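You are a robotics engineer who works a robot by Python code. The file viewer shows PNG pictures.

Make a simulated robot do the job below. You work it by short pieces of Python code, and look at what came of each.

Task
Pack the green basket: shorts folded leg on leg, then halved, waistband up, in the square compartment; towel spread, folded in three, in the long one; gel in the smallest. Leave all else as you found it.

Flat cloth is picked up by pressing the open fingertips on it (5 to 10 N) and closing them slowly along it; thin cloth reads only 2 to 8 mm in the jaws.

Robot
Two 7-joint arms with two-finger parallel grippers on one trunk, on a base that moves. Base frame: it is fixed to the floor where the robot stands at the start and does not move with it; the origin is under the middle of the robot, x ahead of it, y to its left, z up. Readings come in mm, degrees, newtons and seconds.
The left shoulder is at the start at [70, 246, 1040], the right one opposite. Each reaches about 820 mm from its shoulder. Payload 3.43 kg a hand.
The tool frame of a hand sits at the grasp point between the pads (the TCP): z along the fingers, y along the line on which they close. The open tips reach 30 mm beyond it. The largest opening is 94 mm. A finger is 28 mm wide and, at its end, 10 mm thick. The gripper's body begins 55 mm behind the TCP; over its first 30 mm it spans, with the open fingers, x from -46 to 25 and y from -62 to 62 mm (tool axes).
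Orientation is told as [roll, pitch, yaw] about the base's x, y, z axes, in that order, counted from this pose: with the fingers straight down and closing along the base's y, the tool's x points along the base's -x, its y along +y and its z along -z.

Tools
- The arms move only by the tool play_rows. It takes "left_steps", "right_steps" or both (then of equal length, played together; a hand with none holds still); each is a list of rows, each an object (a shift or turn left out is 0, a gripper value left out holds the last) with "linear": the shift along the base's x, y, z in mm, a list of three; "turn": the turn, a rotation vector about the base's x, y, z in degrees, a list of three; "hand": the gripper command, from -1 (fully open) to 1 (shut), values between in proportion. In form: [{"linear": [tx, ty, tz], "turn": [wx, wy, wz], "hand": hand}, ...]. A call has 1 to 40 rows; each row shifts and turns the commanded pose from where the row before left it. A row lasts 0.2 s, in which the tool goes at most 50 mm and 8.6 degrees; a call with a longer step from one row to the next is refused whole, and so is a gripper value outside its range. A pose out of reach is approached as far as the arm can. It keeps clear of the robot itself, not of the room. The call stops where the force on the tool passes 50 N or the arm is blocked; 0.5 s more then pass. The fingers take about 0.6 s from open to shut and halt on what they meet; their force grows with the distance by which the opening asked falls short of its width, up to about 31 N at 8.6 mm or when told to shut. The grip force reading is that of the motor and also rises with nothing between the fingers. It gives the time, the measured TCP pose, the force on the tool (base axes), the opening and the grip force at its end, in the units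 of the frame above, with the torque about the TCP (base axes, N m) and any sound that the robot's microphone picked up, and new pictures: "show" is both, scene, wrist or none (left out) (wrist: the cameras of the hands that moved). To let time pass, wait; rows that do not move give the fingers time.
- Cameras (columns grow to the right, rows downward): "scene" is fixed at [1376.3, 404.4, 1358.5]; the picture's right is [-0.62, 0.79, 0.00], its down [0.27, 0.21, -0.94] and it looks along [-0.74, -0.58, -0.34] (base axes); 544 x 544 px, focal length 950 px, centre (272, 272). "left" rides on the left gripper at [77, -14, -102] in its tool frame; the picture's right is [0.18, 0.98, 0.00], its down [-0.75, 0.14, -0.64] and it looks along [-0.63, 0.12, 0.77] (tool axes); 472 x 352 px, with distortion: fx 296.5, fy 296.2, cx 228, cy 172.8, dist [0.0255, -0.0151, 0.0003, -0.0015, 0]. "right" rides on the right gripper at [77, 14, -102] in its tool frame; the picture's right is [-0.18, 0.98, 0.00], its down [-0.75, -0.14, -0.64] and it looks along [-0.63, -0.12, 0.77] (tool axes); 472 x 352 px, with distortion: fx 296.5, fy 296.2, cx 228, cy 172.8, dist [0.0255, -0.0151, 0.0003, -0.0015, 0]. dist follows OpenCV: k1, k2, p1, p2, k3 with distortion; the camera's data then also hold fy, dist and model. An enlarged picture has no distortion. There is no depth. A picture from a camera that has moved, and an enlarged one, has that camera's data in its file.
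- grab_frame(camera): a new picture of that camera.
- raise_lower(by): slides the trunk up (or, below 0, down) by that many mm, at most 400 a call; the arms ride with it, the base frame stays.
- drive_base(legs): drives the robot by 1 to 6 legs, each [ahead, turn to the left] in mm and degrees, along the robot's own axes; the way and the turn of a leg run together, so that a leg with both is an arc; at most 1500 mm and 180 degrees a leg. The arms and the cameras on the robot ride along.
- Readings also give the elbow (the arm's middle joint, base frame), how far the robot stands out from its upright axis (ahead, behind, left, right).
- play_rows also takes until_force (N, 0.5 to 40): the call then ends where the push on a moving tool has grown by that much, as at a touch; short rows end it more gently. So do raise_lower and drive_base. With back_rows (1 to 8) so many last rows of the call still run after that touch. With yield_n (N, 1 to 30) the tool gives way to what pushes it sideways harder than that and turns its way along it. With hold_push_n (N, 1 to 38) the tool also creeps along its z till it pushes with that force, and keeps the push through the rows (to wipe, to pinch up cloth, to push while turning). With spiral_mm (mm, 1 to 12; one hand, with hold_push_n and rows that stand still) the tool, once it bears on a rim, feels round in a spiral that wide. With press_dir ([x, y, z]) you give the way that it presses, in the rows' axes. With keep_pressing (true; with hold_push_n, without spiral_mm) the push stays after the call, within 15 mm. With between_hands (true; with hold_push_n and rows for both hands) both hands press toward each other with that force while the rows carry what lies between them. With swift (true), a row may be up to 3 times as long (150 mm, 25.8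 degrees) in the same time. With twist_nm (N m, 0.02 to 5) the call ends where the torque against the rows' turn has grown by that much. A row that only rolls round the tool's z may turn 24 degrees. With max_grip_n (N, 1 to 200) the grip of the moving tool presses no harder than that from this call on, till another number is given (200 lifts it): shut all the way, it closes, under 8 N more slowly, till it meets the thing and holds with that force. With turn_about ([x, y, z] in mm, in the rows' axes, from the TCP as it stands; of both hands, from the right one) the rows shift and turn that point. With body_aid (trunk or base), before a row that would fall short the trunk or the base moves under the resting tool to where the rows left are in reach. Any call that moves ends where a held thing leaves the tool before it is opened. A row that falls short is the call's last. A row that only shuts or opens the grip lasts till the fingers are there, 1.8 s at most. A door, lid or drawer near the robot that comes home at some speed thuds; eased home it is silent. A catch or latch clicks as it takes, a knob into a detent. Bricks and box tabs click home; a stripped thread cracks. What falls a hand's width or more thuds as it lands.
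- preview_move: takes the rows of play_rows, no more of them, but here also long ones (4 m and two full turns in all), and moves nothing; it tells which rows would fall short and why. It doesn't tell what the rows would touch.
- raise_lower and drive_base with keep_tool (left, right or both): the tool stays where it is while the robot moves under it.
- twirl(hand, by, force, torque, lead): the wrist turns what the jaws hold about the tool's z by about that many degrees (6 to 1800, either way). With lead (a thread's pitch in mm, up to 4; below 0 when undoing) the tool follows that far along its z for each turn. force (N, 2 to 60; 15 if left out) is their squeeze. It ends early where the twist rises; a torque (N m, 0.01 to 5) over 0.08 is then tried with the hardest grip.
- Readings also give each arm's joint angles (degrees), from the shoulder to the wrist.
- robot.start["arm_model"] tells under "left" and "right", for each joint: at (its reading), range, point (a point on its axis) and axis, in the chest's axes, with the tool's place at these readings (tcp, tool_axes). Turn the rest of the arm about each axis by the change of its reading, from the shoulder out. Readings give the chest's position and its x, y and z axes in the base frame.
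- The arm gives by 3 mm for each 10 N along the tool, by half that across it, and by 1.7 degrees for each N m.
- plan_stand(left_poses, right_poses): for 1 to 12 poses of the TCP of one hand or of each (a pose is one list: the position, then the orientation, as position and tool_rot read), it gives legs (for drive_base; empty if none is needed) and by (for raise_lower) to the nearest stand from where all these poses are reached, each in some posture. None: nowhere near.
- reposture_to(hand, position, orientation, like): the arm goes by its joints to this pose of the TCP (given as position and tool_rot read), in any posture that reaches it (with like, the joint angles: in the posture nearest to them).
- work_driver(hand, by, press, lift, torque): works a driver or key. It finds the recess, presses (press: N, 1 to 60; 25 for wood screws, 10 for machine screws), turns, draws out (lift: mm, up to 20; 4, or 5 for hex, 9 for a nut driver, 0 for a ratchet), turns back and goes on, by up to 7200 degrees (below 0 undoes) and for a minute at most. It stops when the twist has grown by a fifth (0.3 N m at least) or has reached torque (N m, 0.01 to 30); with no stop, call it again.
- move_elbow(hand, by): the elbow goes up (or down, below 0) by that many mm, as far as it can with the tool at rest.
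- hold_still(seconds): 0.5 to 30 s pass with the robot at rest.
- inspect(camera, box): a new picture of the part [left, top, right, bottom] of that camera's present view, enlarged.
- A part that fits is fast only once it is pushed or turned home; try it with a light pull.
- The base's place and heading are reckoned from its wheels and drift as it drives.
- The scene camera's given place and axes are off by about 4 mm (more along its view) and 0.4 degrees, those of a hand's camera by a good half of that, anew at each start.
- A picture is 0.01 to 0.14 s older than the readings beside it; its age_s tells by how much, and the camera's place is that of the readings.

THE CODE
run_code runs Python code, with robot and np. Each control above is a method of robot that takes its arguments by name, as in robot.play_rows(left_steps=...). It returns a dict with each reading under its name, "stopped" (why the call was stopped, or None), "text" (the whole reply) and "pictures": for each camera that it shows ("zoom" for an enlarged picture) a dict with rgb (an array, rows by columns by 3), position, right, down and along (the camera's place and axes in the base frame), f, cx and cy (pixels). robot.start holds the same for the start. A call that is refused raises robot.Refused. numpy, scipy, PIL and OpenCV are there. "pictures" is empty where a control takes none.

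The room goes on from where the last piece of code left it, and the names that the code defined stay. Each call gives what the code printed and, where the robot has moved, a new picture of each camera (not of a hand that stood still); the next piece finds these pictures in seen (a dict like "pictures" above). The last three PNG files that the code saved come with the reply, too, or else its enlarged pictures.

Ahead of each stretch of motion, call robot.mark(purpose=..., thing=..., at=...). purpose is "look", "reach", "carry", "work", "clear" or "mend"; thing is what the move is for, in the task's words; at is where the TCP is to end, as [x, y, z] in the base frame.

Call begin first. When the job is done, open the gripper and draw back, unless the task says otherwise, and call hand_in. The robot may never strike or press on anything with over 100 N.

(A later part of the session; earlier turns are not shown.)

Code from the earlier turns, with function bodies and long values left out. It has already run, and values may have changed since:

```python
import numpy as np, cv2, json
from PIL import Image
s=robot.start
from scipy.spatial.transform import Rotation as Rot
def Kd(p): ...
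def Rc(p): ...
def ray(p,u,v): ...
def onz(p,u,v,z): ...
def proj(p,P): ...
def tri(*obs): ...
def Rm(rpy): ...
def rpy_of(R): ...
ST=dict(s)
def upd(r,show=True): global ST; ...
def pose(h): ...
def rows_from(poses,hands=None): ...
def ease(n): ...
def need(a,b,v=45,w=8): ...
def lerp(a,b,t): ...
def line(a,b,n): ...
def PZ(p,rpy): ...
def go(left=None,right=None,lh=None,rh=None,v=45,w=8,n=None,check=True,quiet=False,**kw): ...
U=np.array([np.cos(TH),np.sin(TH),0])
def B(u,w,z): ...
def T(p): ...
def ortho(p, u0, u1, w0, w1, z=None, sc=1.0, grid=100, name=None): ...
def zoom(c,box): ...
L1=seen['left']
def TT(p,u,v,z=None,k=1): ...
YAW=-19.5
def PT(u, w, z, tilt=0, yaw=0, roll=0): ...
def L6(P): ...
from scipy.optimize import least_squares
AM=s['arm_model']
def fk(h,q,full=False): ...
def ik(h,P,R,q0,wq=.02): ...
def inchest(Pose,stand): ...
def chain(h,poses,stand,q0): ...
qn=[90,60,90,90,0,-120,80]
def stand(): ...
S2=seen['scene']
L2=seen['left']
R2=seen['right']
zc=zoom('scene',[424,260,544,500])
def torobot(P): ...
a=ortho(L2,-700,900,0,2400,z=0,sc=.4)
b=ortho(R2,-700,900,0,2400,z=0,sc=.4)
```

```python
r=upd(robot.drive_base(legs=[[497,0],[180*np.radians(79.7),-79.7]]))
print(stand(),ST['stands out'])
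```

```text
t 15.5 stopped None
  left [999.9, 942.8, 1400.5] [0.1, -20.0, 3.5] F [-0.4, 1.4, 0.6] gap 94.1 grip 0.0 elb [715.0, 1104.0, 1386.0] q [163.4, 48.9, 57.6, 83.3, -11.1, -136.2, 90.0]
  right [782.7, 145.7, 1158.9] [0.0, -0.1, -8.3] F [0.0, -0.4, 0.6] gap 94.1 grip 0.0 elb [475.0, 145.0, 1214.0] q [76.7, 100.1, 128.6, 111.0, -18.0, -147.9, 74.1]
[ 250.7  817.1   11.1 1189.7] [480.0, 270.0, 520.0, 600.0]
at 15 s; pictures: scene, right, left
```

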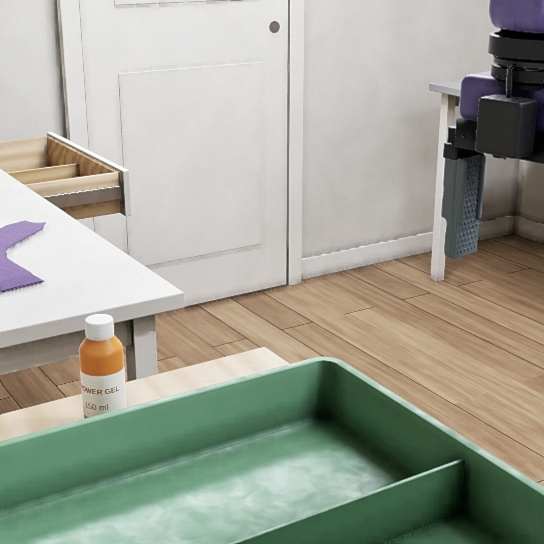

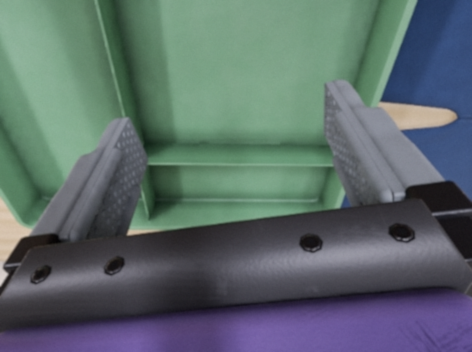

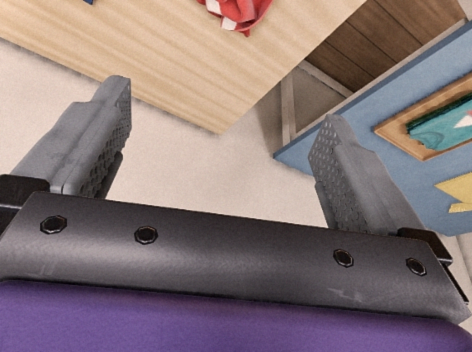

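```python
L3=seen['left'];R3=seen['right'];S3=seen['scene']
za=zoom('left',[330,70,472,230]);zb=zoom('left',[170,0,290,60])
Image.fromarray(np.vstack([za['rgb'],zb['rgb']])).save('z1.png')
ortho(R3,600,1150,0,750,z=879,sc=1.3,grid=50,name='o2.png')
ortho(L3,700,1400,900,1700,sc=1,grid=50,name='o1.png')
print(TT(R3,458,118,801))
```

```text
[868. 802. 801.]
at 15 s; pictures: z1.png, o2.png, o1.png
```

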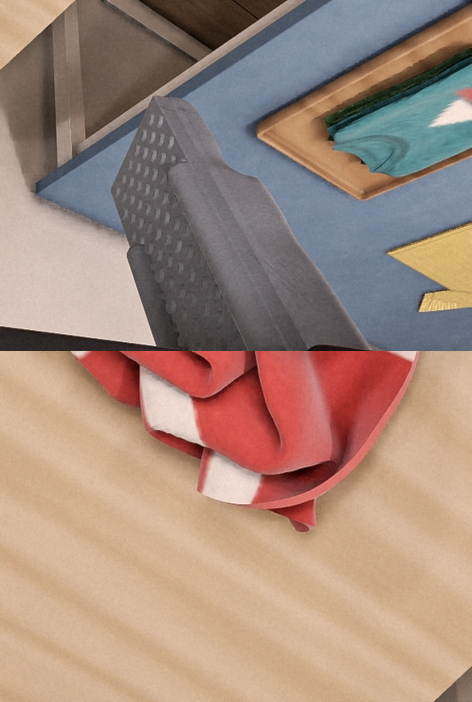

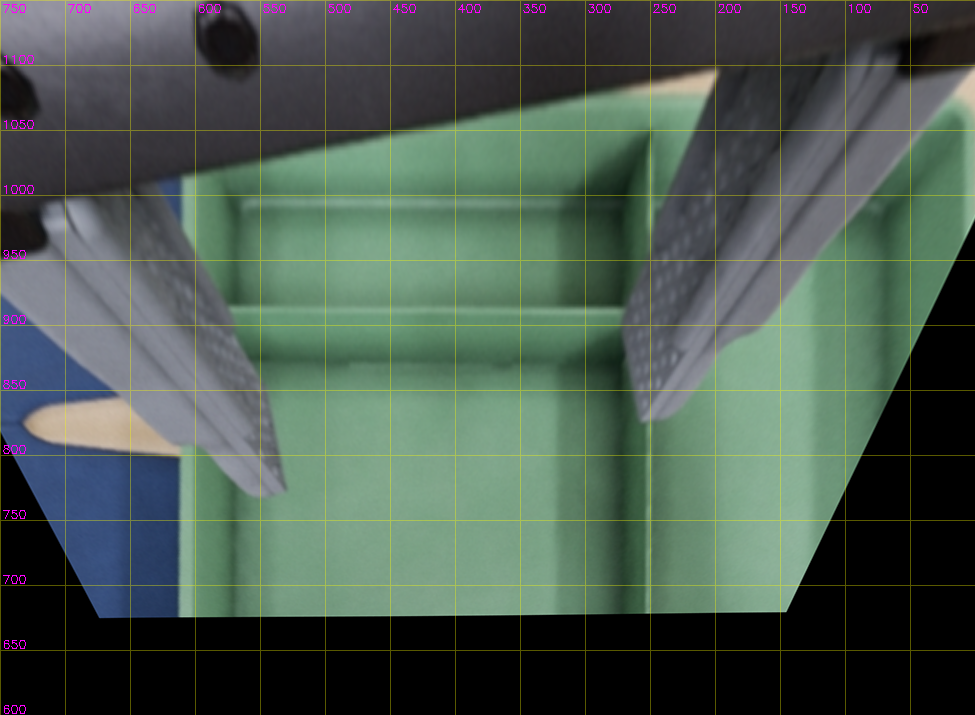

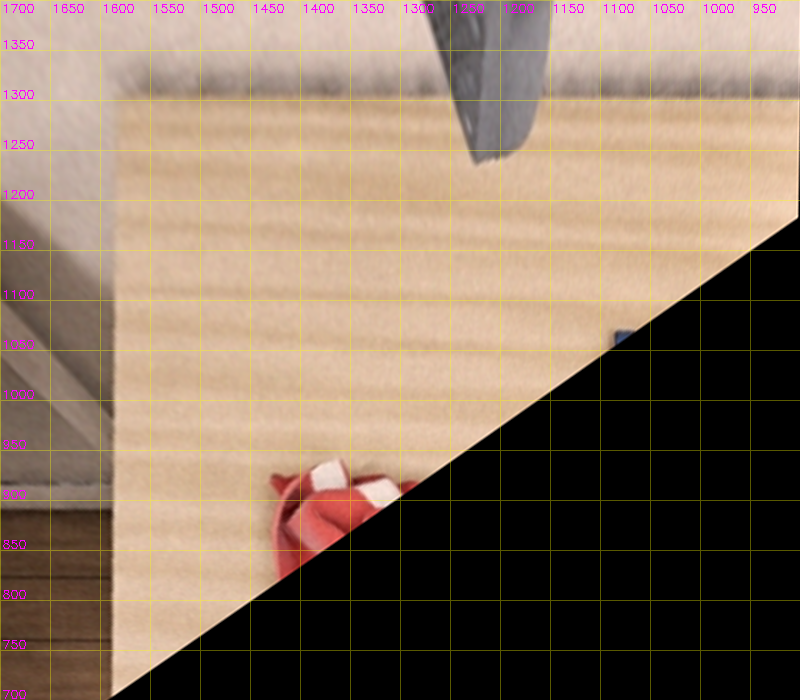

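```python
def HV(gap): return 1-2*gap/94.1
st=(440,854,11,1190)
chain('left',[PT(860,1200,1280,0,-90),PT(1030,1068,828,0,-90),PT(865,1068,975,20,-90)],st,ST['left_joint angles'])
chain('right',[PT(980,560,1170,0,90),PT(1145,640,828,0,90),PT(865,640,1080,20,90)],st,ST['right_joint angles'])
st=(251,817,11,1190)
chain('left',[PT(865,1068,975,20,-90),PT(710,1068,840,45,-90)],st,ST['left_joint angles'])
chain('right',[PT(865,640,1080,20,90),PT(605,640,840,45,90)],st,ST['right_joint angles'])
r=go(left=PT(690,1180,1290,0,-90),right=PT(800,540,1170,0,90))
```

```text
left [ 860. 1200. 1280.] rel [478. 260.  90.] err 0.0 q [ 123.   48.   92.   87.    3. -161.   15.] elbow [250. 443. 117.] d 495
left [1030. 1068.  828.] rel [ 620.   97. -362.] err 0.0 q [ 79.  10.  75.  48. -63. -84. -39.] elbow [353. 270. -62.] d 595
left [ 865. 1068.  975.] rel [ 458.  129. -215.] err 0.0 q [ 94.  51.  79. 125. -85. -88.   3.] elbow [276. 452.  10.] d 343
right [ 980.  560. 1170.] rel [ 474. -392.  -20.] err 0.0 q [  91.   69.  117.   96.  -15. -161.   21.] elbow [ 199. -506.   15.] d 462
right [1145.  640.  828.] rel [ 651. -345. -362.] err 0.0 q [ 71.  27.  97.  34. -71. -90. -46.] elbow [ 327. -353.  -83.] d 614
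right [ 865.  640. 1080.] rel [ 376. -291. -110.] err 10.3 q [  89.   87.  107.  141.  -57. -113.   11.] elbow [ 114. -534.    8.] d 268
left [ 865. 1068.  975.] rel [ 651.  129. -215.] err 0.0 q [102.  27.  66.  76. -69. -69. -32.] elbow [338. 352.  44.] d 529
left [ 710. 1068.  840.] rel [ 498.  159. -350.] err 0.0 q [  75.   53.   67.  119. -151.  -63.   17.] elbow [256. 462. -62.] d 372
right [ 865.  640. 1080.] rel [ 569. -291. -110.] err 0.0 q [  66.   53.  131.  102.  -72. -126.    2.] elbow [ 255. -462.  -60.] d 442
right [605. 640. 840.] rel [ 314. -241. -350.] err 21.5 q [  73.   63.   43.  141. -161. -101.   62.] elbow [ 205. -496.  -63.] d 268
t 19.2 stopped None
  left [1045.0, 882.0, 1289.5] [-0.3, -0.1, -109.4] F [-0.2, 1.3, 0.6] gap 94.1 grip 0.0 elb [805.0, 1071.0, 1342.0] q [134.2, 44.5, 74.3, 78.0, -3.1, -146.6, -7.3]
  right [934.0, 242.4, 1169.3] [0.2, 0.2, 70.3] F [-0.2, 0.0, 0.3] gap 94.1 grip 0.1 elb [637.0, 156.0, 1232.0] q [105.3, 66.7, 98.3, 94.6, -22.8, -146.5, 10.3]
at 19 s; pictures: scene, right, left
```

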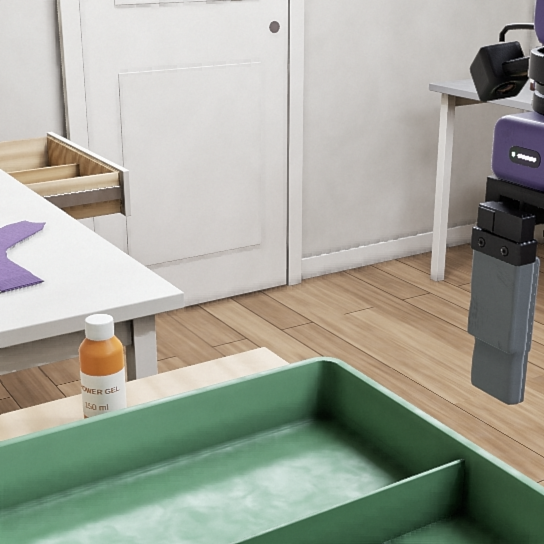

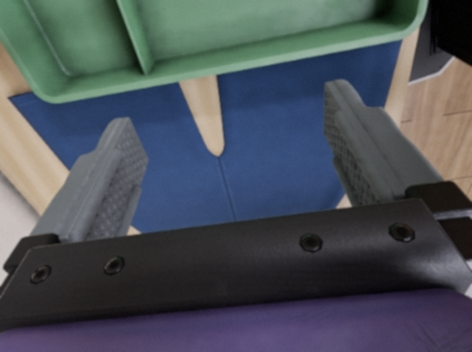

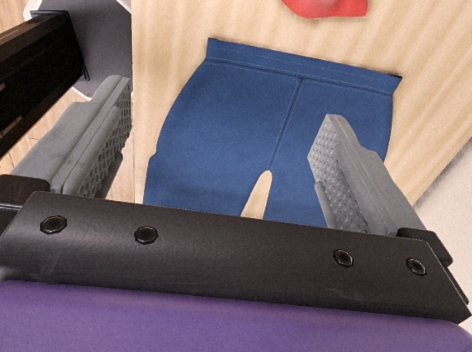

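```python
L4=seen['left'];R4=seen['right']
za=zoom('left',[0,0,200,200]);zb=zoom('right',[0,40,130,170]);zc=zoom('left',[130,10,430,230])
Image.fromarray(za['rgb']).resize((944,704),Image.LANCZOS).save('z1.png')
ortho(L4,480,1250,550,1300,z=801,sc=1.2,grid=50,name='o1.png')
ortho(R4,480,1250,500,1000,z=801,sc=1.2,grid=50,name='o2.png')
X,e=tri((L4,269,170),(R4,218,156));print('crotch',T(X),e)
print(stand())
```

```text
crotch [866.6 801.1 802.9] [1.6, 1.6]
[ 250.7  817.1   11.1 1189.9]
at 19 s; pictures: z1.png, o1.png, o2.png
```

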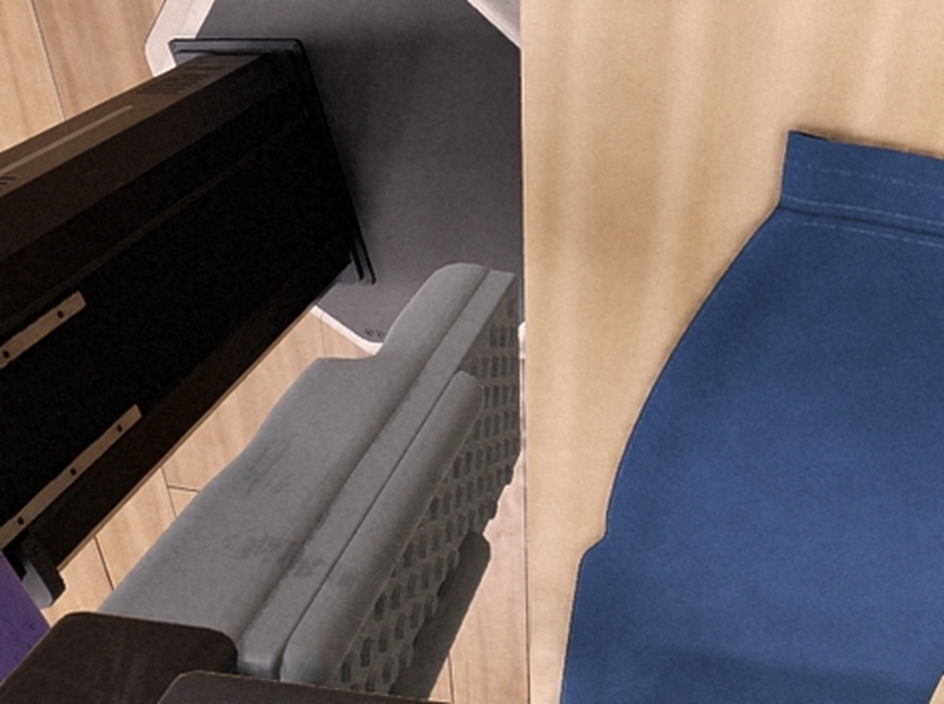

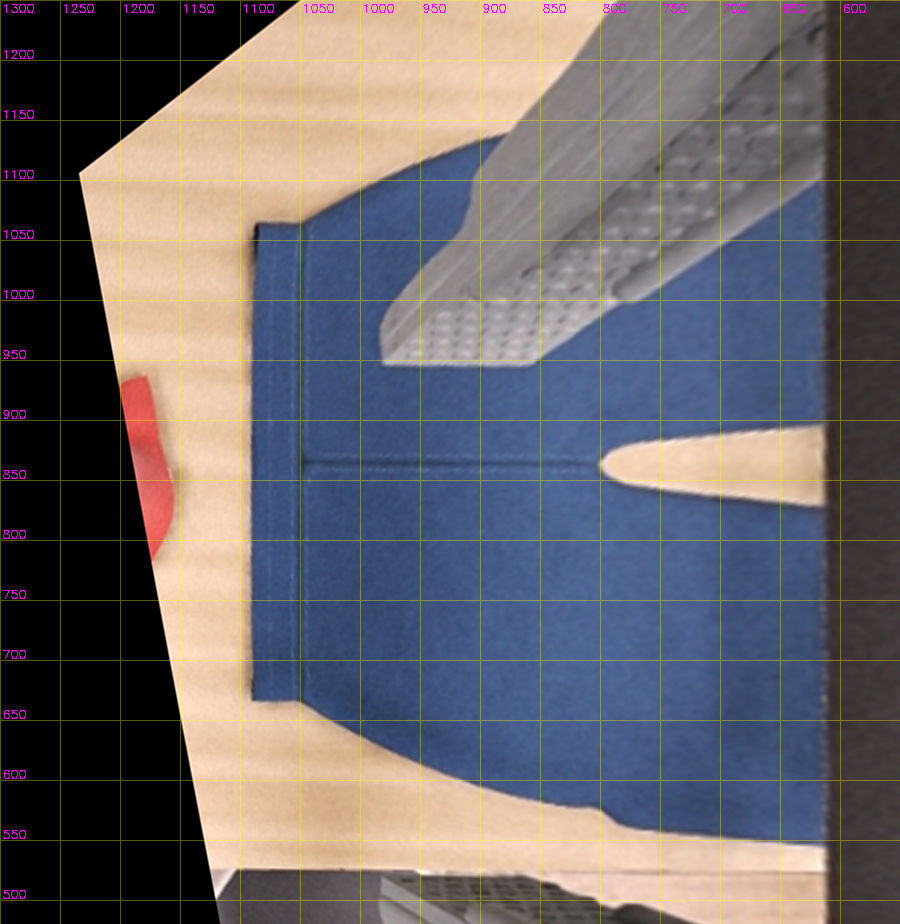

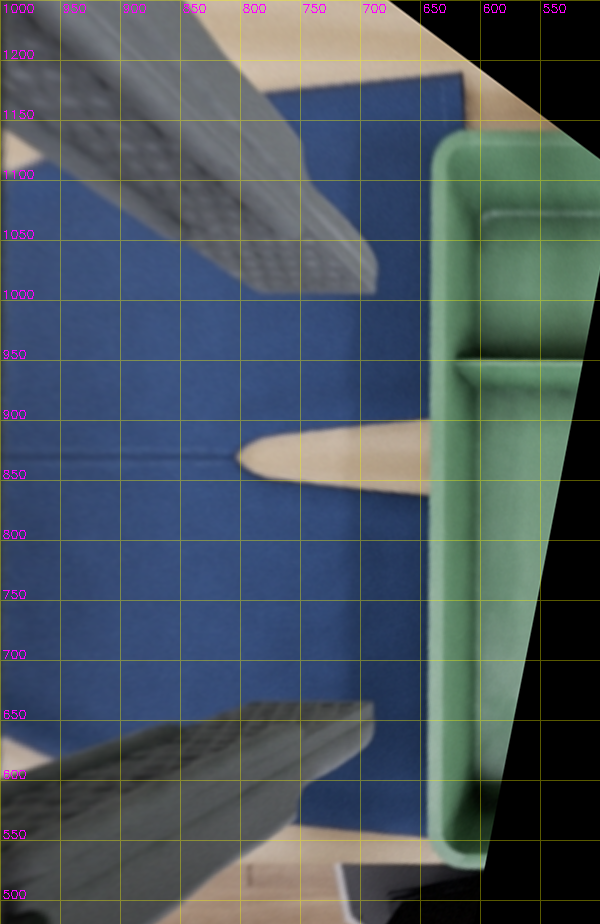

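```python
for z in(150,200,250,300):
    print(z,[torobot(onz(za,u/2,v/2,z)).round().tolist() for u,v in[(298,40),(376,282),(172,42),(468,0),(520,45)]])
for z in(800,900,1000,1050):
    print(z,[torobot(onz(za,u/2,v/2,z)).round().tolist() for u,v in[(62,570),(55,600),(135,408),(78,295)]])
for st in[(230,813,11,1190),(200,807,11,1190)]:
  for tl in(20,30,40):
    print(st,tl)
    chain('left',[PT(865,1068,975,10,-90),PT(715,1068,840,tl,-90)],st,ST['left_joint angles'])
    chain('right',[PT(865,640,1080,10,90),PT(610,640,840,tl,90)],st,ST['right_joint angles'])
```

```text
150 [[-107.0, 102.0, 150.0], [-106.0, -166.0, 150.0], [-244.0, 101.0, 150.0], [84.0, 138.0, 150.0], [129.0, 95.0, 150.0]]
200 [[-83.0, 112.0, 200.0], [-82.0, -146.0, 200.0], [-214.0, 111.0, 200.0], [101.0, 146.0, 200.0], [145.0, 105.0, 200.0]]
250 [[-58.0, 122.0, 250.0], [-57.0, -125.0, 250.0], [-184.0, 121.0, 250.0], [118.0, 155.0, 250.0], [160.0, 116.0, 250.0]]
300 [[-34.0, 132.0, 300.0], [-32.0, -104.0, 300.0], [-153.0, 131.0, 300.0], [135.0, 164.0, 300.0], [175.0, 126.0, 300.0]]
800 [[-81.0, -110.0, 800.0], [-100.0, -138.0, 800.0], [32.0, 22.0, 800.0], [33.0, 97.0, 800.0]]
900 [[18.0, -32.0, 900.0], [2.0, -55.0, 900.0], [112.0, 77.0, 900.0], [112.0, 140.0, 900.0]]
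1000 [[116.0, 46.0, 1000.0], [104.0, 27.0, 1000.0], [191.0, 133.0, 1000.0], [192.0, 183.0, 1000.0]]
1050 [[166.0, 85.0, 1050.0], [155.0, 69.0, 1050.0], [231.0, 161.0, 1050.0], [232.0, 204.0, 1050.0]]
(230, 813, 11, 1190) 20
left [ 865. 1068.  975.] rel [ 672.  129. -215.] err 0.0 q [ 98.  17.  69.  55. -53. -83. -41.] elbow [354. 303.  28.] d 581
left [ 715. 1068.  840.] rel [ 525.  158. -350.] err 0.0 q [  88.   43.   64.  104. -101.  -62.  -11.] elbow [300. 423. -20.] d 434
right [ 865.  640. 1080.] rel [ 590. -291. -110.] err 0.0 q [  90.   51.  102.   87.  -59. -117.   -5.] elbow [ 275. -452.    7.] d 496
right [610. 640. 840.] rel [ 340. -242. -350.] err 0.0 q [  60.   76.   80.  141. -123.  -84.   23.] elbow [ 153. -520.  -54.] d 269
(230, 813, 11, 1190) 30
left [ 865. 1068.  975.] rel [ 672.  129. -215.] err 0.0 q [ 98.  17.  69.  55. -53. -83. -41.] elbow [354. 303.  28.] d 581
left [ 715. 1068.  840.] rel [ 525.  158. -350.] err 0.0 q [  81.   48.   69.  109. -120.  -61.   -2.] elbow [282. 441. -45.] d 412
right [ 865.  640. 1080.] rel [ 590. -291. -110.] err 0.0 q [  90.   51.  102.   87.  -59. -117.   -5.] elbow [ 275. -452.    7.] d 496
right [610. 640. 840.] rel [ 340. -242. -350.] err 10.0 q [  58.   74.   76.  141. -139.  -86.   32.] elbow [ 157. -516.  -63.] d 268
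(230, 813, 11, 1190) 40
left [ 865. 1068.  975.] rel [ 672.  129. -215.] err 0.0 q [ 98.  17.  69.  55. -53. -83. -41.] elbow [354. 303.  28.] d 581
left [ 715. 1068.  840.] rel [ 525.  158. -350.] err 0.0 q [  73.   51.   73.  113. -139.  -61.    6.] elbow [264. 453. -67.] d 398
right [ 865.  640. 1080.] rel [ 590. -291. -110.] err 0.0 q [  90.   51.  102.   87.  -59. -117.   -5.] elbow [ 275. -452.    7.] d 496
right [610. 640. 840.] rel [ 340. -242. -350.] err 12.1 q [  56.   72.   70.  141. -155.  -90.   42.] elbow [ 161. -513.  -73.] d 268
(200, 807, 11, 1190) 20
left [ 865. 1068.  975.] rel [ 703.  129. -215.] err 0.0 q [ 96.   7.  64.  37. -45. -84. -50.] elbow [360. 257.  17.] d 611
left [ 715. 1068.  840.] rel [ 555.  158. -350.] err 0.0 q [ 92.  38.  60.  96. -96. -57. -16.] elbow [315. 404.  -8.] d 461
right [ 865.  640. 1080.] rel [ 621. -291. -110.] err 0.0 q [  91.   45.  101.   77.  -60. -116.  -10.] elbow [ 294. -431.   10.] d 526
right [610. 640. 840.] rel [ 371. -242. -350.] err 0.0 q [  62.   73.   82.  136. -119.  -83.   20.] elbow [ 169. -514.  -57.] d 293
(200, 807, 11, 1190) 30
left [ 865. 1068.  975.] rel [ 703.  129. -215.] err 0.0 q [ 96.   7.  64.  37. -45. -84. -50.] elbow [360. 257.  17.] d 611
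left [ 715. 1068.  840.] rel [ 555.  158. -350.] err 0.0 q [  83.   44.   68.  102. -117.  -58.   -7.] elbow [294. 428. -40.] d 439
right [ 865.  640. 1080.] rel [ 621. -291. -110.] err 0.0 q [  91.   45.  101.   77.  -60. -116.  -10.] elbow [ 294. -431.   10.] d 526
right [610. 640. 840.] rel [ 371. -242. -350.] err 0.0 q [  59.   73.   79.  139. -135.  -84.   29.] elbow [ 163. -515.  -62.] d 279
(200, 807, 11, 1190) 40
left [ 865. 1068.  975.] rel [ 703.  129. -215.] err 0.0 q [ 96.   7.  64.  37. -45. -84. -50.] elbow [360. 257.  17.] d 611
left [ 715. 1068.  840.] rel [ 555.  158. -350.] err 0.0 q [  74.   48.   75.  106. -136.  -57.    1.] elbow [274. 442. -68.] d 424
right [ 865.  640. 1080.] rel [ 621. -291. -110.] err 0.0 q [  91.   45.  101.   77.  -60. -116.  -10.] elbow [ 294. -431.   10.] d 526
right [610. 640. 840.] rel [ 371. -242. -350.] err 0.0 q [  57.   72.   74.  140. -151.  -87.   38.] elbow [ 163. -513.  -69.] d 274
at 19 s; pictures: none, as the robot has not moved
```

```python
robot.mark(purpose='reach',thing='shorts',at=[float(x) for x in B(1143,636,831)])
r=upd(robot.drive_base(legs=[[203,0]]));print(stand())
Lh=robot.grab_frame(camera='left')['pictures']['left'];Rh=robot.grab_frame(camera='right')['pictures']['right']
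ortho(Lh,480,1250,550,1300,z=801,sc=1,grid=50,name='o1.png')
r=go(left=PT(1023,1068,905,0,-90),right=PT(1143,636,905,0,90),lh=HV(50),rh=HV(50))
```

```text
t 21.3 stopped None
  left [1249.8, 847.9, 1288.3] [-0.4, -0.1, -109.6] F [0.3, 0.6, 0.3] gap 94.1 grip 0.0 elb [1008.0, 1039.0, 1342.0] q [134.2, 44.5, 74.3, 78.0, -3.2, -146.6, -7.2]
  right [1135.3, 208.7, 1168.4] [0.3, 0.2, 69.9] F [0.6, -0.2, 0.8] gap 94.1 grip 0.0 elb [835.0, 125.0, 1232.0] q [105.4, 66.6, 98.3, 94.5, -22.7, -146.5, 10.3]
[ 450.7  849.9   10.8 1189.8]
t 24.0 stopped None
  left [1317.9, 665.3, 906.3] [0.1, 0.0, -109.7] F [0.5, 0.1, 0.6] gap 49.9 grip 0.1 elb [1102.0, 915.0, 1162.0] q [85.5, 20.5, 81.1, 65.9, -61.4, -94.1, -27.1]
  right [1286.9, 218.7, 906.0] [-0.2, 0.1, 70.4] F [-0.1, 0.1, 0.5] gap 49.9 grip 0.0 elb [952.0, 208.0, 1125.0] q [73.3, 37.7, 105.3, 54.5, -71.0, -104.1, -30.8]
at 24 s; pictures: scene, right, left, o1.png
```

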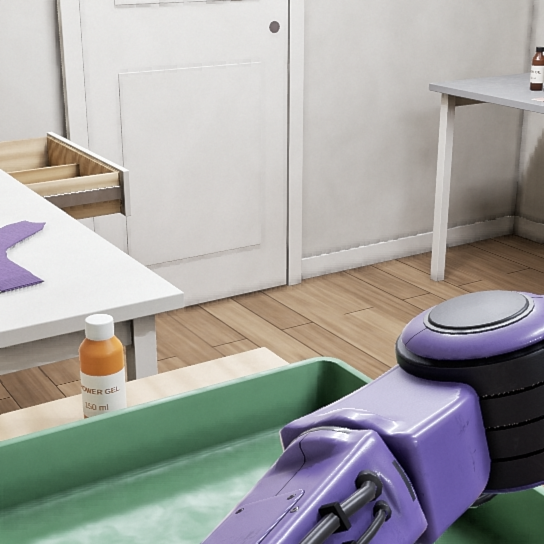

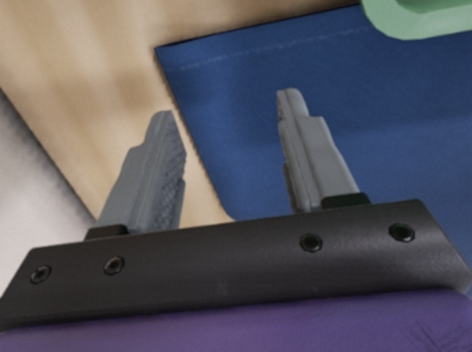

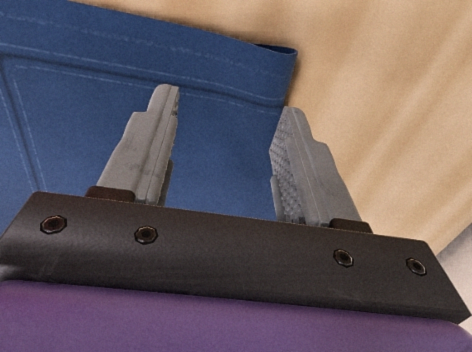

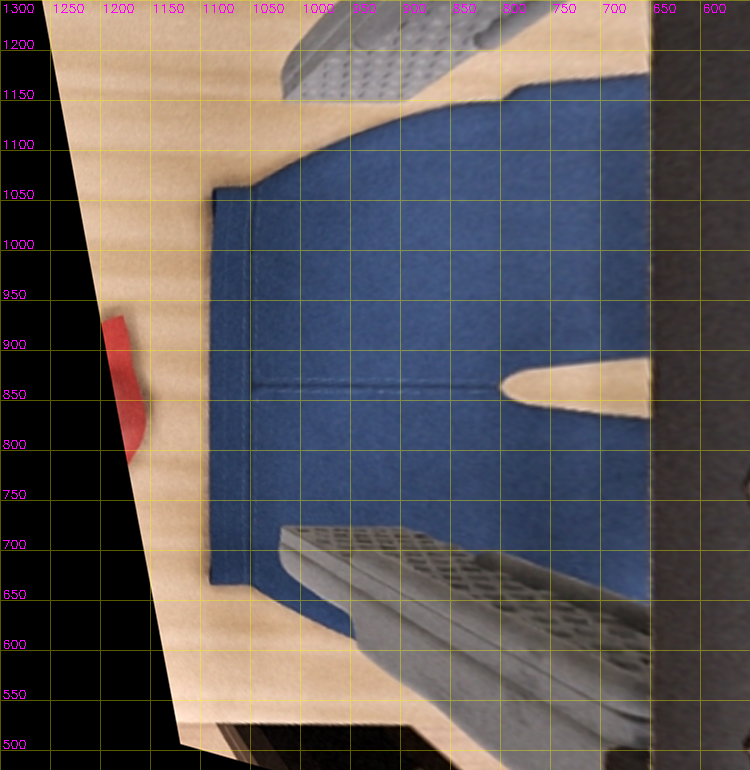

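```python
L5=seen['left'];R5=seen['right']
ortho(L5,900,1120,960,1130,z=803,sc=4,grid=20,name='o1.png')
ortho(R5,1020,1240,590,760,z=803,sc=4,grid=20,name='o2.png')
za=zoom('left',[200,20,330,130]);Image.fromarray(za['rgb']).resize((944,704),Image.LANCZOS).save('z1.png')
X,e=tri((L5,297,50),(L4,402.5,76.5));print(T(X),e)
X,e=tri((R5,155,47),(R4,9,97));print(T(X),e)
```

```text
[1063.5 1088.3  801.9] [0.5, 0.5]
[1185.1  613.9  802.2] [0.7, 0.7]
at 24 s; pictures: o1.png, o2.png, z1.png
```

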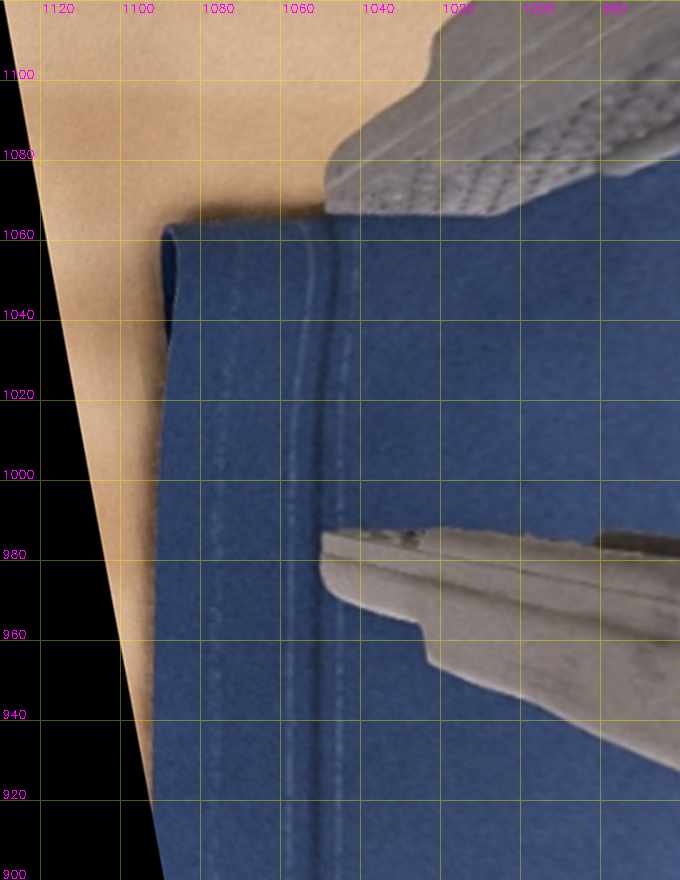

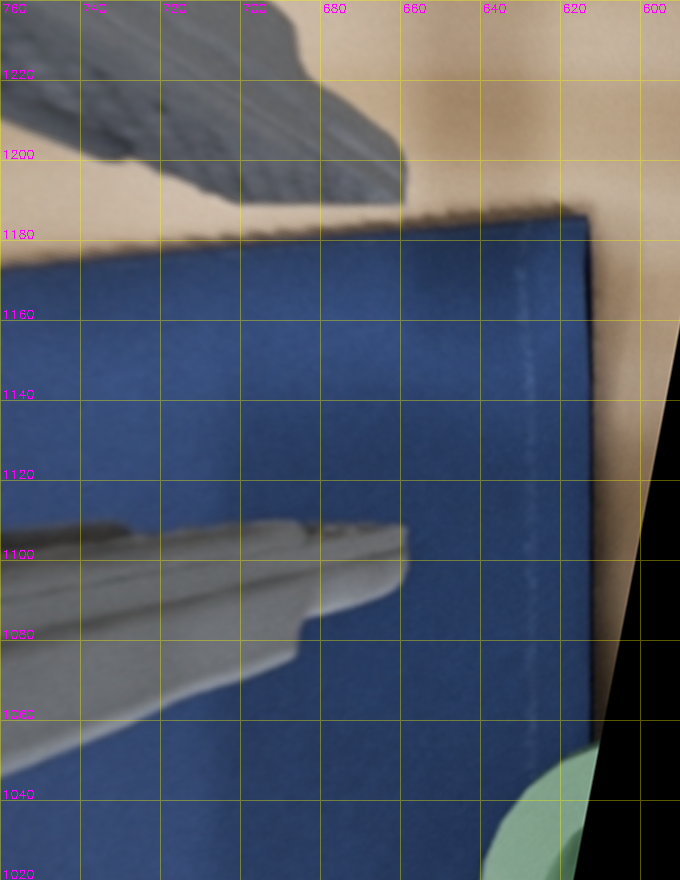

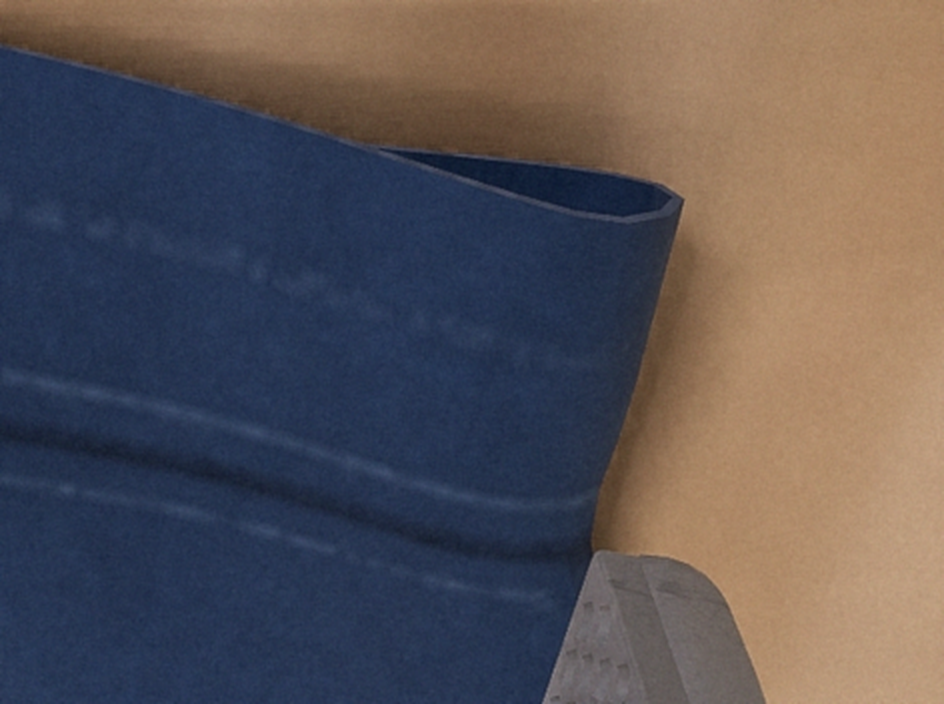

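```python
def show():
    for h in('left','right'):
        print(' ',h,'T',T(ST[h+'_position']).round(1),'F',T(ST[h+'_wrist_force']).round(1),'gap',ST[h+'_finger_gap'],'grip',ST[h+'_finger_force'],'tq',ST[h+'_torque'])
r=go(left=PT(1036,1070,841,0,-90),right=PT(1157,636,841,0,90),lh=HV(40),rh=HV(40),v=30,quiet=True);show()
r=upd(robot.play_rows(left_steps=[{}]*7,right_steps=[{}]*7,hold_push_n=7),False);print(r['text']);show()
```

```text
left T [1036.5 1070.8  840.9] F [-0.9  0.5  0.5] gap 40.0 grip 0.1 tq [-0.1, -0.09, 0.01]
  right T [1156.9  636.4  841.5] F [-0.2  0.5  1. ] gap 39.7 grip 0.1 tq [-0.08, 0.0, 0.01]
t: 26.8
left_position: [1333.9, 663.6, 833.4]
left_tool_rot: [0.1, 0.0, -109.2]
left_wrist_force: [0.6, -0.7, 7.0]
left_mean force: [0.1, 0.1, 3.23]
left_torque: [-0.09, -0.04, 0.03]
left_finger_gap: 39.7
left_finger_force: 0.1
left_joint angles: [77.5, 13.3, 80.5, 50.8, -66.7, -86.4, -36.5]
left_elbow: [1097.0, 879.0, 1123.0]
right_position: [1302.7, 213.1, 832.2]
right_tool_rot: [-0.1, 0.0, 70.3]
right_wrist_force: [1.3, -0.9, 8.0]
right_mean force: [0.53, -0.32, 2.47]
right_torque: [0.01, 0.15, 0.02]
right_finger_gap: 39.7
right_finger_force: 0.0
right_joint angles: [70.3, 25.7, 102.3, 31.8, -75.2, -91.6, -46.2]
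right_elbow: [981.0, 259.0, 1103.9]
left joints allow a turn about the tool's z of: [130.0, -220.0]
right joints allow a turn about the tool's z of: [220.0, -120.0]
trunk travel left (down, up): [-770.0, 70.0]
robot x, y, heading: [708.7, 650.7, -8.7]
stands out: [710.0, 270.0, 360.0, 440.0]
chest position: [706.3, 651.2, 1190.0]
chest axes: [[0.9885, -0.1513, 0.0013], [0.1513, 0.9885, -0.0001], [-0.0013, 0.0003, 1.0]]
  left T [1035.9 1070.8  833.4] F [ 0.8 -0.5  7. ] gap 39.7 grip 0.1 tq [-0.09, -0.04, 0.03]
  right T [1156.8  635.7  832.2] F [ 1.5 -0.4  8. ] gap 39.7 grip 0.0 tq [0.01, 0.15, 0.02]
at 27 s; pictures: scene, right, left
```

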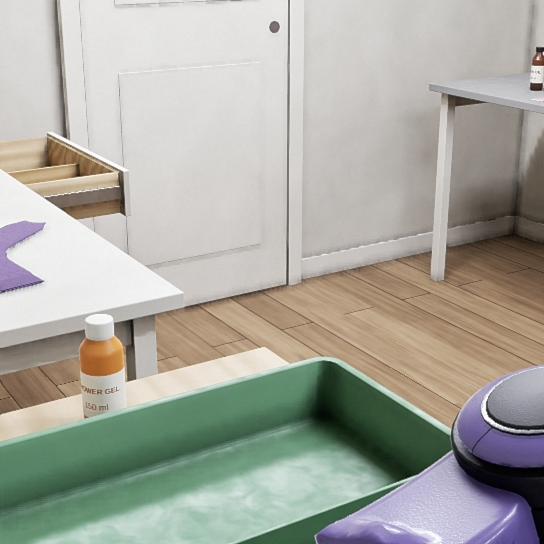

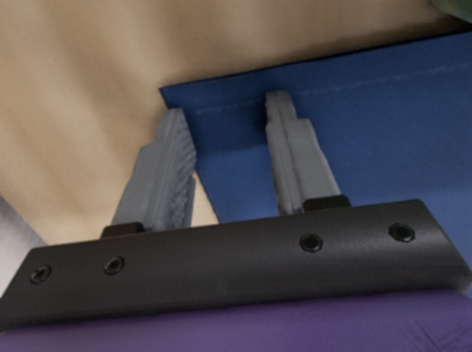

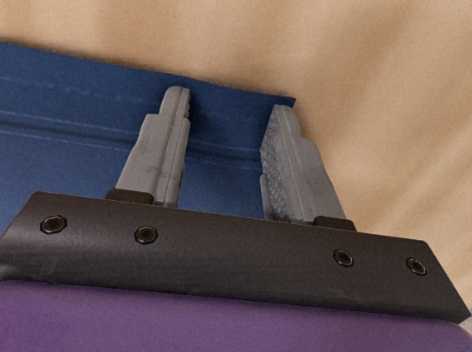

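```python
def pinch_rows(gap0,shift,n=5,tail=4):
    # shift: total TCP shift (base frame) during closing
    gaps=np.linspace(gap0,13,n+1)[1:];rows=[];g=gap0
    for x in gaps:
        rows.append({'linear':[float(a) for a in np.array(shift)*(g-x)/gap0],'hand':float(HV(x))});g=x
    rows.append({'linear':[float(a) for a in np.array(shift)*g/gap0],'hand':1.0})
    return rows+[{'hand':1.0}]*tail
robot.mark(purpose='work',thing='shorts',at=[float(x) for x in B(1139,636,832)])
rw=pinch_rows(40,-18*U)
r=upd(robot.play_rows(left_steps=rw,right_steps=rw,hold_push_n=7),False);print(r['stopped']);show()
za=zoom('left',[140,40,320,200]);zb=zoom('right',[140,40,320,200])
Image.fromarray(np.hstack([za['rgb'],zb['rgb']])).save('z1.png')
```

```text
None
  left T [1018.1 1070.1  834.5] F [ 3.  -0.9  8.2] gap 8.3 grip 18.5 tq [-0.06, 0.03, 0.01]
  right T [1139.2  636.3  832.4] F [1.9 1.  7.2] gap 6.4 grip 8.2 tq [-0.07, 0.0, -0.01]
at 29 s; pictures: scene, right, left, z1.png
```

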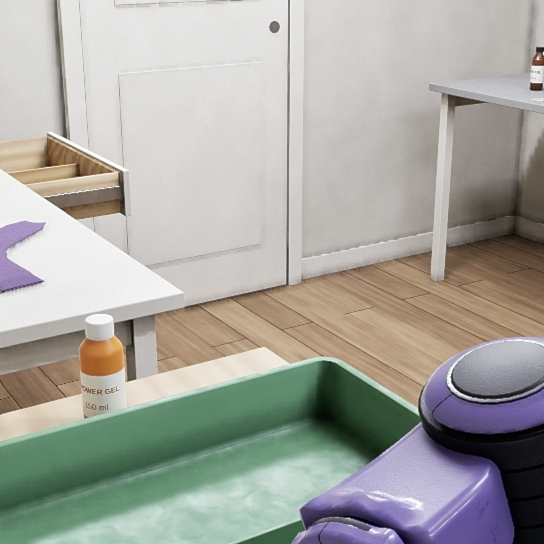

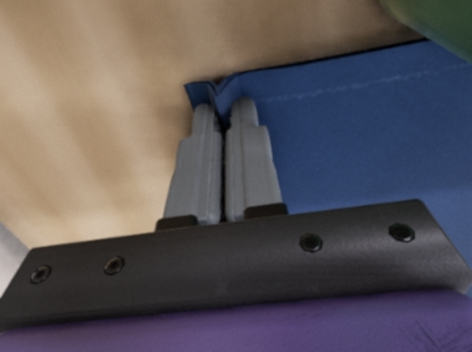

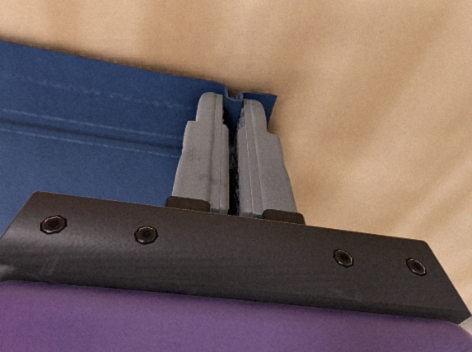

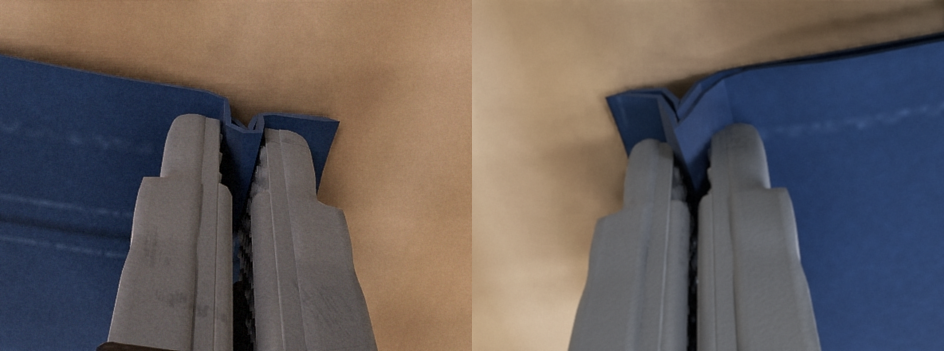

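```python
ZT=800
def tipPose(u,w,ztip,tilt=0,yaw=0,roll=0):
    p,R=PT(u,w,ztip,tilt,yaw,roll);return p-30*R[:,2],R
def tip(h): p,R=pose(h);return T(p+30*R[:,2])
def path(left=None,right=None,lh=None,rh=None,check=True,dry=False,**kw):
    args={}
    for h,P,hv in(('left',left,lh),('right',right,rh)):
        if P is None: continue
        if hv is not None and np.isscalar(hv): hv=[hv]*len(P)
        args[h+'_steps']=rows_from([pose(h)]+list(P),hv)
    mx=max(np.linalg.norm(x['linear']) for v in args.values() for x in v);ma=max(np.linalg.norm(x['turn']) for v in args.values() for x in v)
    if check or dry:
        tx=robot.preview_move(**args)['text']
        if dry: print('rows',len(list(args.values())[0]),'max',round(mx,1),round(ma,1),tx);return
        if 'fall short' in tx: print('PREVIEW',tx);return None
    r=upd(robot.play_rows(**args,**kw),False);print('t',r['t'],'stopped',r['stopped']);show();return r
def se(th,p):  # superellipse point for angle th (0..pi)
    c,s_=np.cos(th),np.sin(th);k=(abs(c)**p+abs(s_)**p)**(-1/p);return c*k,s_*k
AX=865
n=14;Lp=[];Rp=[]
for t in ease(n)[1:]:
    c,s_=se(t*np.pi/2,1.35)
    Lp.append(tipPose(AX+153*c,1070,803+143*s_,12*t,-90));Rp.append(tipPose(AX+274*c,637,803+262*s_,12*t,90))
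robot.mark(purpose='work',thing='shorts',at=[float(x) for x in Rp[-1][0]])
path(Lp,Rp,dry=True)
r=path(Lp,Rp)
```

```text
rows 14 max 33.8 0.9 every row is in reach
t 32.7 stopped None
  left T [ 858.4 1070.3  971.6] F [-0.8  0.6  0.3] gap 6.7 grip 13.7 tq [-0.26, -0.03, -0.05]
  right T [ 859.1  636.4 1090.5] F [ 0.6  0.7 -1.1] gap 6.1 grip 7.7 tq [0.07, 0.08, -0.01]
at 33 s; pictures: scene, right, left
```

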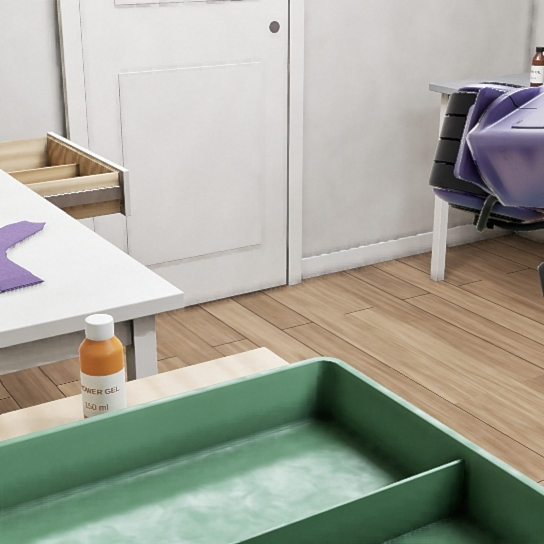

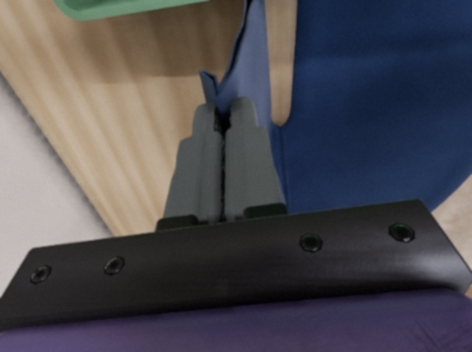

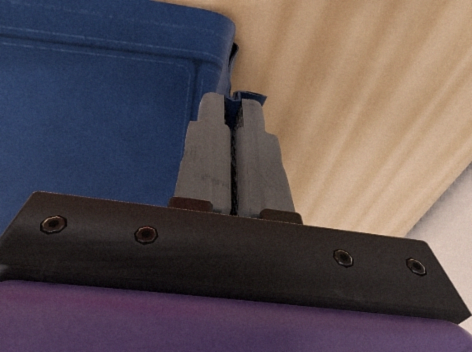

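```python
L6_=seen['left'];R6=seen['right']
ortho(R6,500,1100,550,1100,z=803,sc=1.3,grid=50,name='o1.png')
r=upd(robot.drive_base(legs=[[-250,-10.8]],keep_tool='both'));show();print(stand())
```

```text
t 40.6 stopped None
  left [1174.3, 722.4, 971.2] [11.6, 0.0, -109.7] F [-0.6, -0.8, 0.0] gap 6.7 grip 13.4 elb [906.0, 975.0, 1193.0] q [91.6, 36.4, 81.5, 68.4, -66.6, -87.6, -31.9]
  right [1030.8, 312.5, 1090.8] [-11.7, 0.1, 70.5] F [0.2, 0.4, -0.2] gap 6.1 grip 7.3 elb [675.0, 259.0, 1197.0] q [89.6, 28.1, 106.3, 65.3, -65.2, -116.7, -15.7]
  left T [ 865.8 1073.   971.2] F [-0.3 -1.   0. ] gap 6.7 grip 13.4 tq [-0.09, -0.03, -0.02]
  right T [ 867.4  638.7 1090.8] F [ 0.1  0.4 -0.2] gap 6.1 grip 7.3 tq [0.07, 0.03, 0.03]
[ 211.2  826.2    0.4 1190.4]
at 41 s; pictures: scene, right, left, o1.png
```

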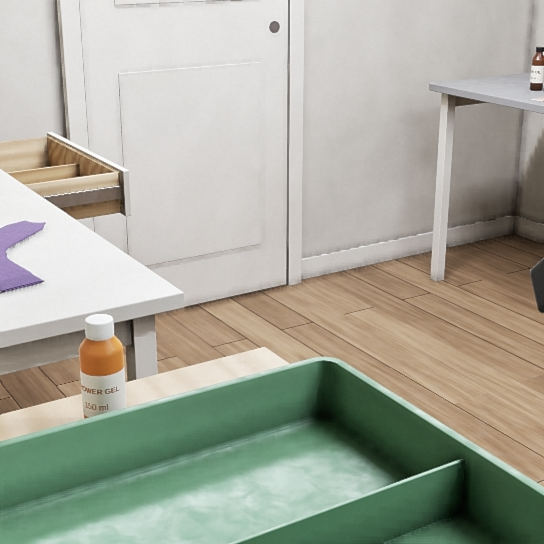

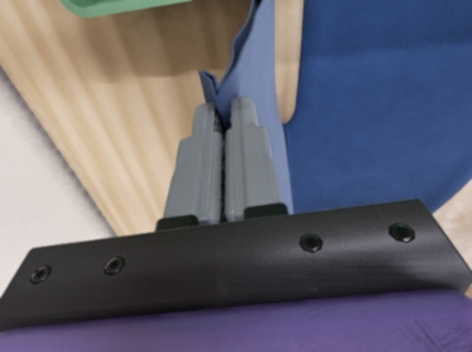

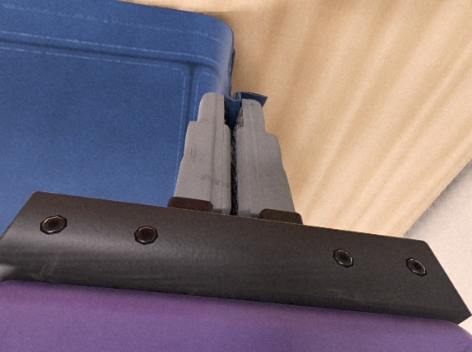

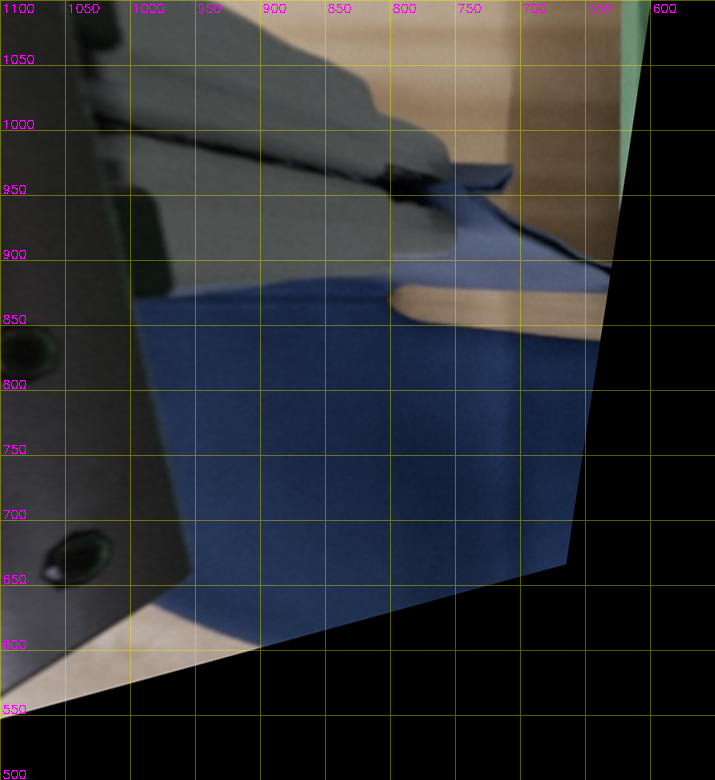

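```python
L7=seen['left'];R7=seen['right']
a=ortho(R7,500,1100,550,1100,z=803,sc=1.1,grid=50,name='o1.png');b=ortho(L7,640,1000,900,1150,z=803,sc=2,grid=50,name='o2.png')
print('basket corner before/after',TT(R6,78,20,879),TT(R7,80,16,879), TT(R6,208,0,879),TT(R7,190,0,879))
print('crotch',TT(R6,279,126,802),TT(R7,287,124,802))
n=14;Lp=[];Rp=[]
for t in ease(n)[1:]:
    c,s_=se(np.pi/2+t*np.pi/2,1.4)
    Lp.append(tipPose(872+156*c,1072,818+128*s_,12+28*t,-90));Rp.append(tipPose(873+279*c,639,818+246*s_,12+28*t,90))
print(T(Lp[-1][0]),T(Rp[-1][0]))
path(Lp,Rp,dry=True)
```

```text
basket corner before/after [1063.  609.  879.] [1067.  609.  879.] [917. 611. 879.] [943. 612. 879.]
crotch [870. 802. 802.] [867. 803. 802.]
[ 696.7 1072.   841. ] [574.7 639.  841. ]
rows 14 max 34.6 2.2 every row is in reach
at 42 s; pictures: scene, o1.png, o2.png
```

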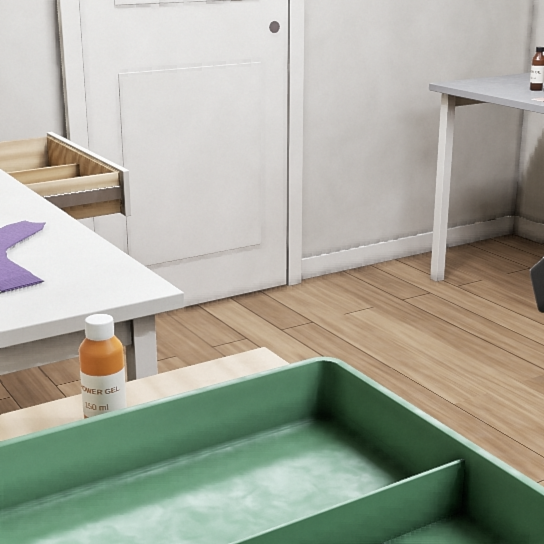

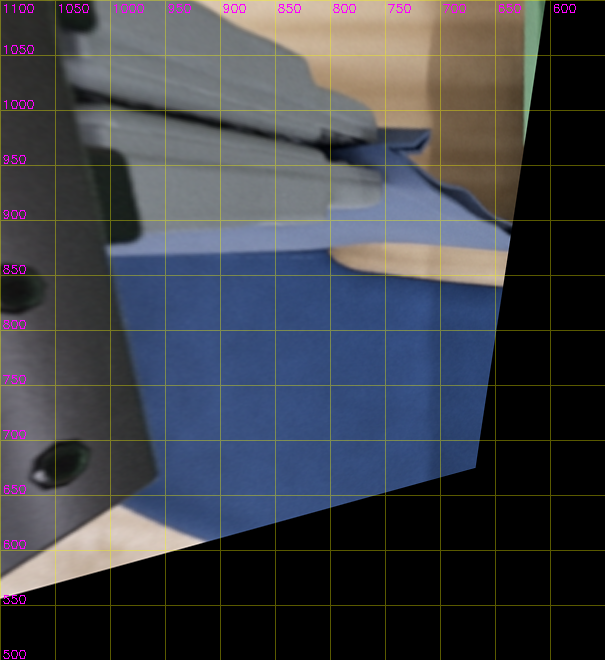

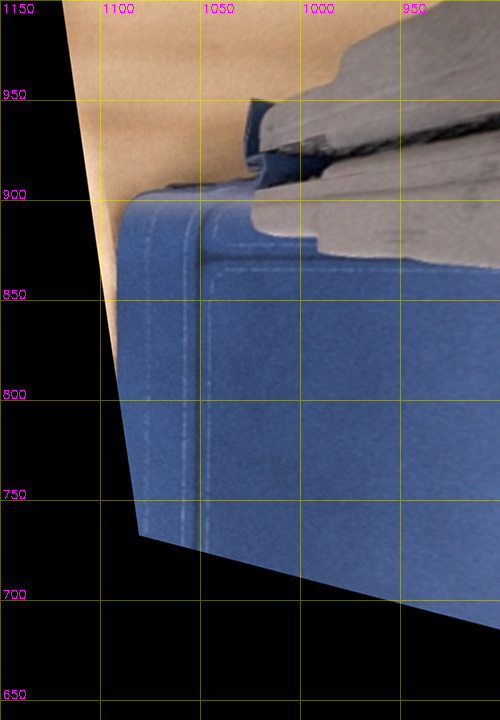

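```python
robot.mark(purpose='work',thing='shorts',at=[float(x) for x in Rp[-1][0]])
r=path(Lp,Rp)
za=zoom('left',[100,0,360,200]);zb=zoom('right',[100,0,360,200])
Image.fromarray(np.hstack([za['rgb'],zb['rgb']])).save('z1.png')
```

```text
t 45.1 stopped None
  left T [ 696.3 1071.9  841. ] F [-0.7  1.3  1.4] gap 4.8 grip 31.1 tq [-0.27, 0.14, -0.25]
  right T [574.5 639.4 841. ] F [ 2.  -0.3  0.9] gap 4.8 grip 30.8 tq [0.29, 0.2, 0.16]
at 45 s; pictures: scene, right, left, z1.png
```

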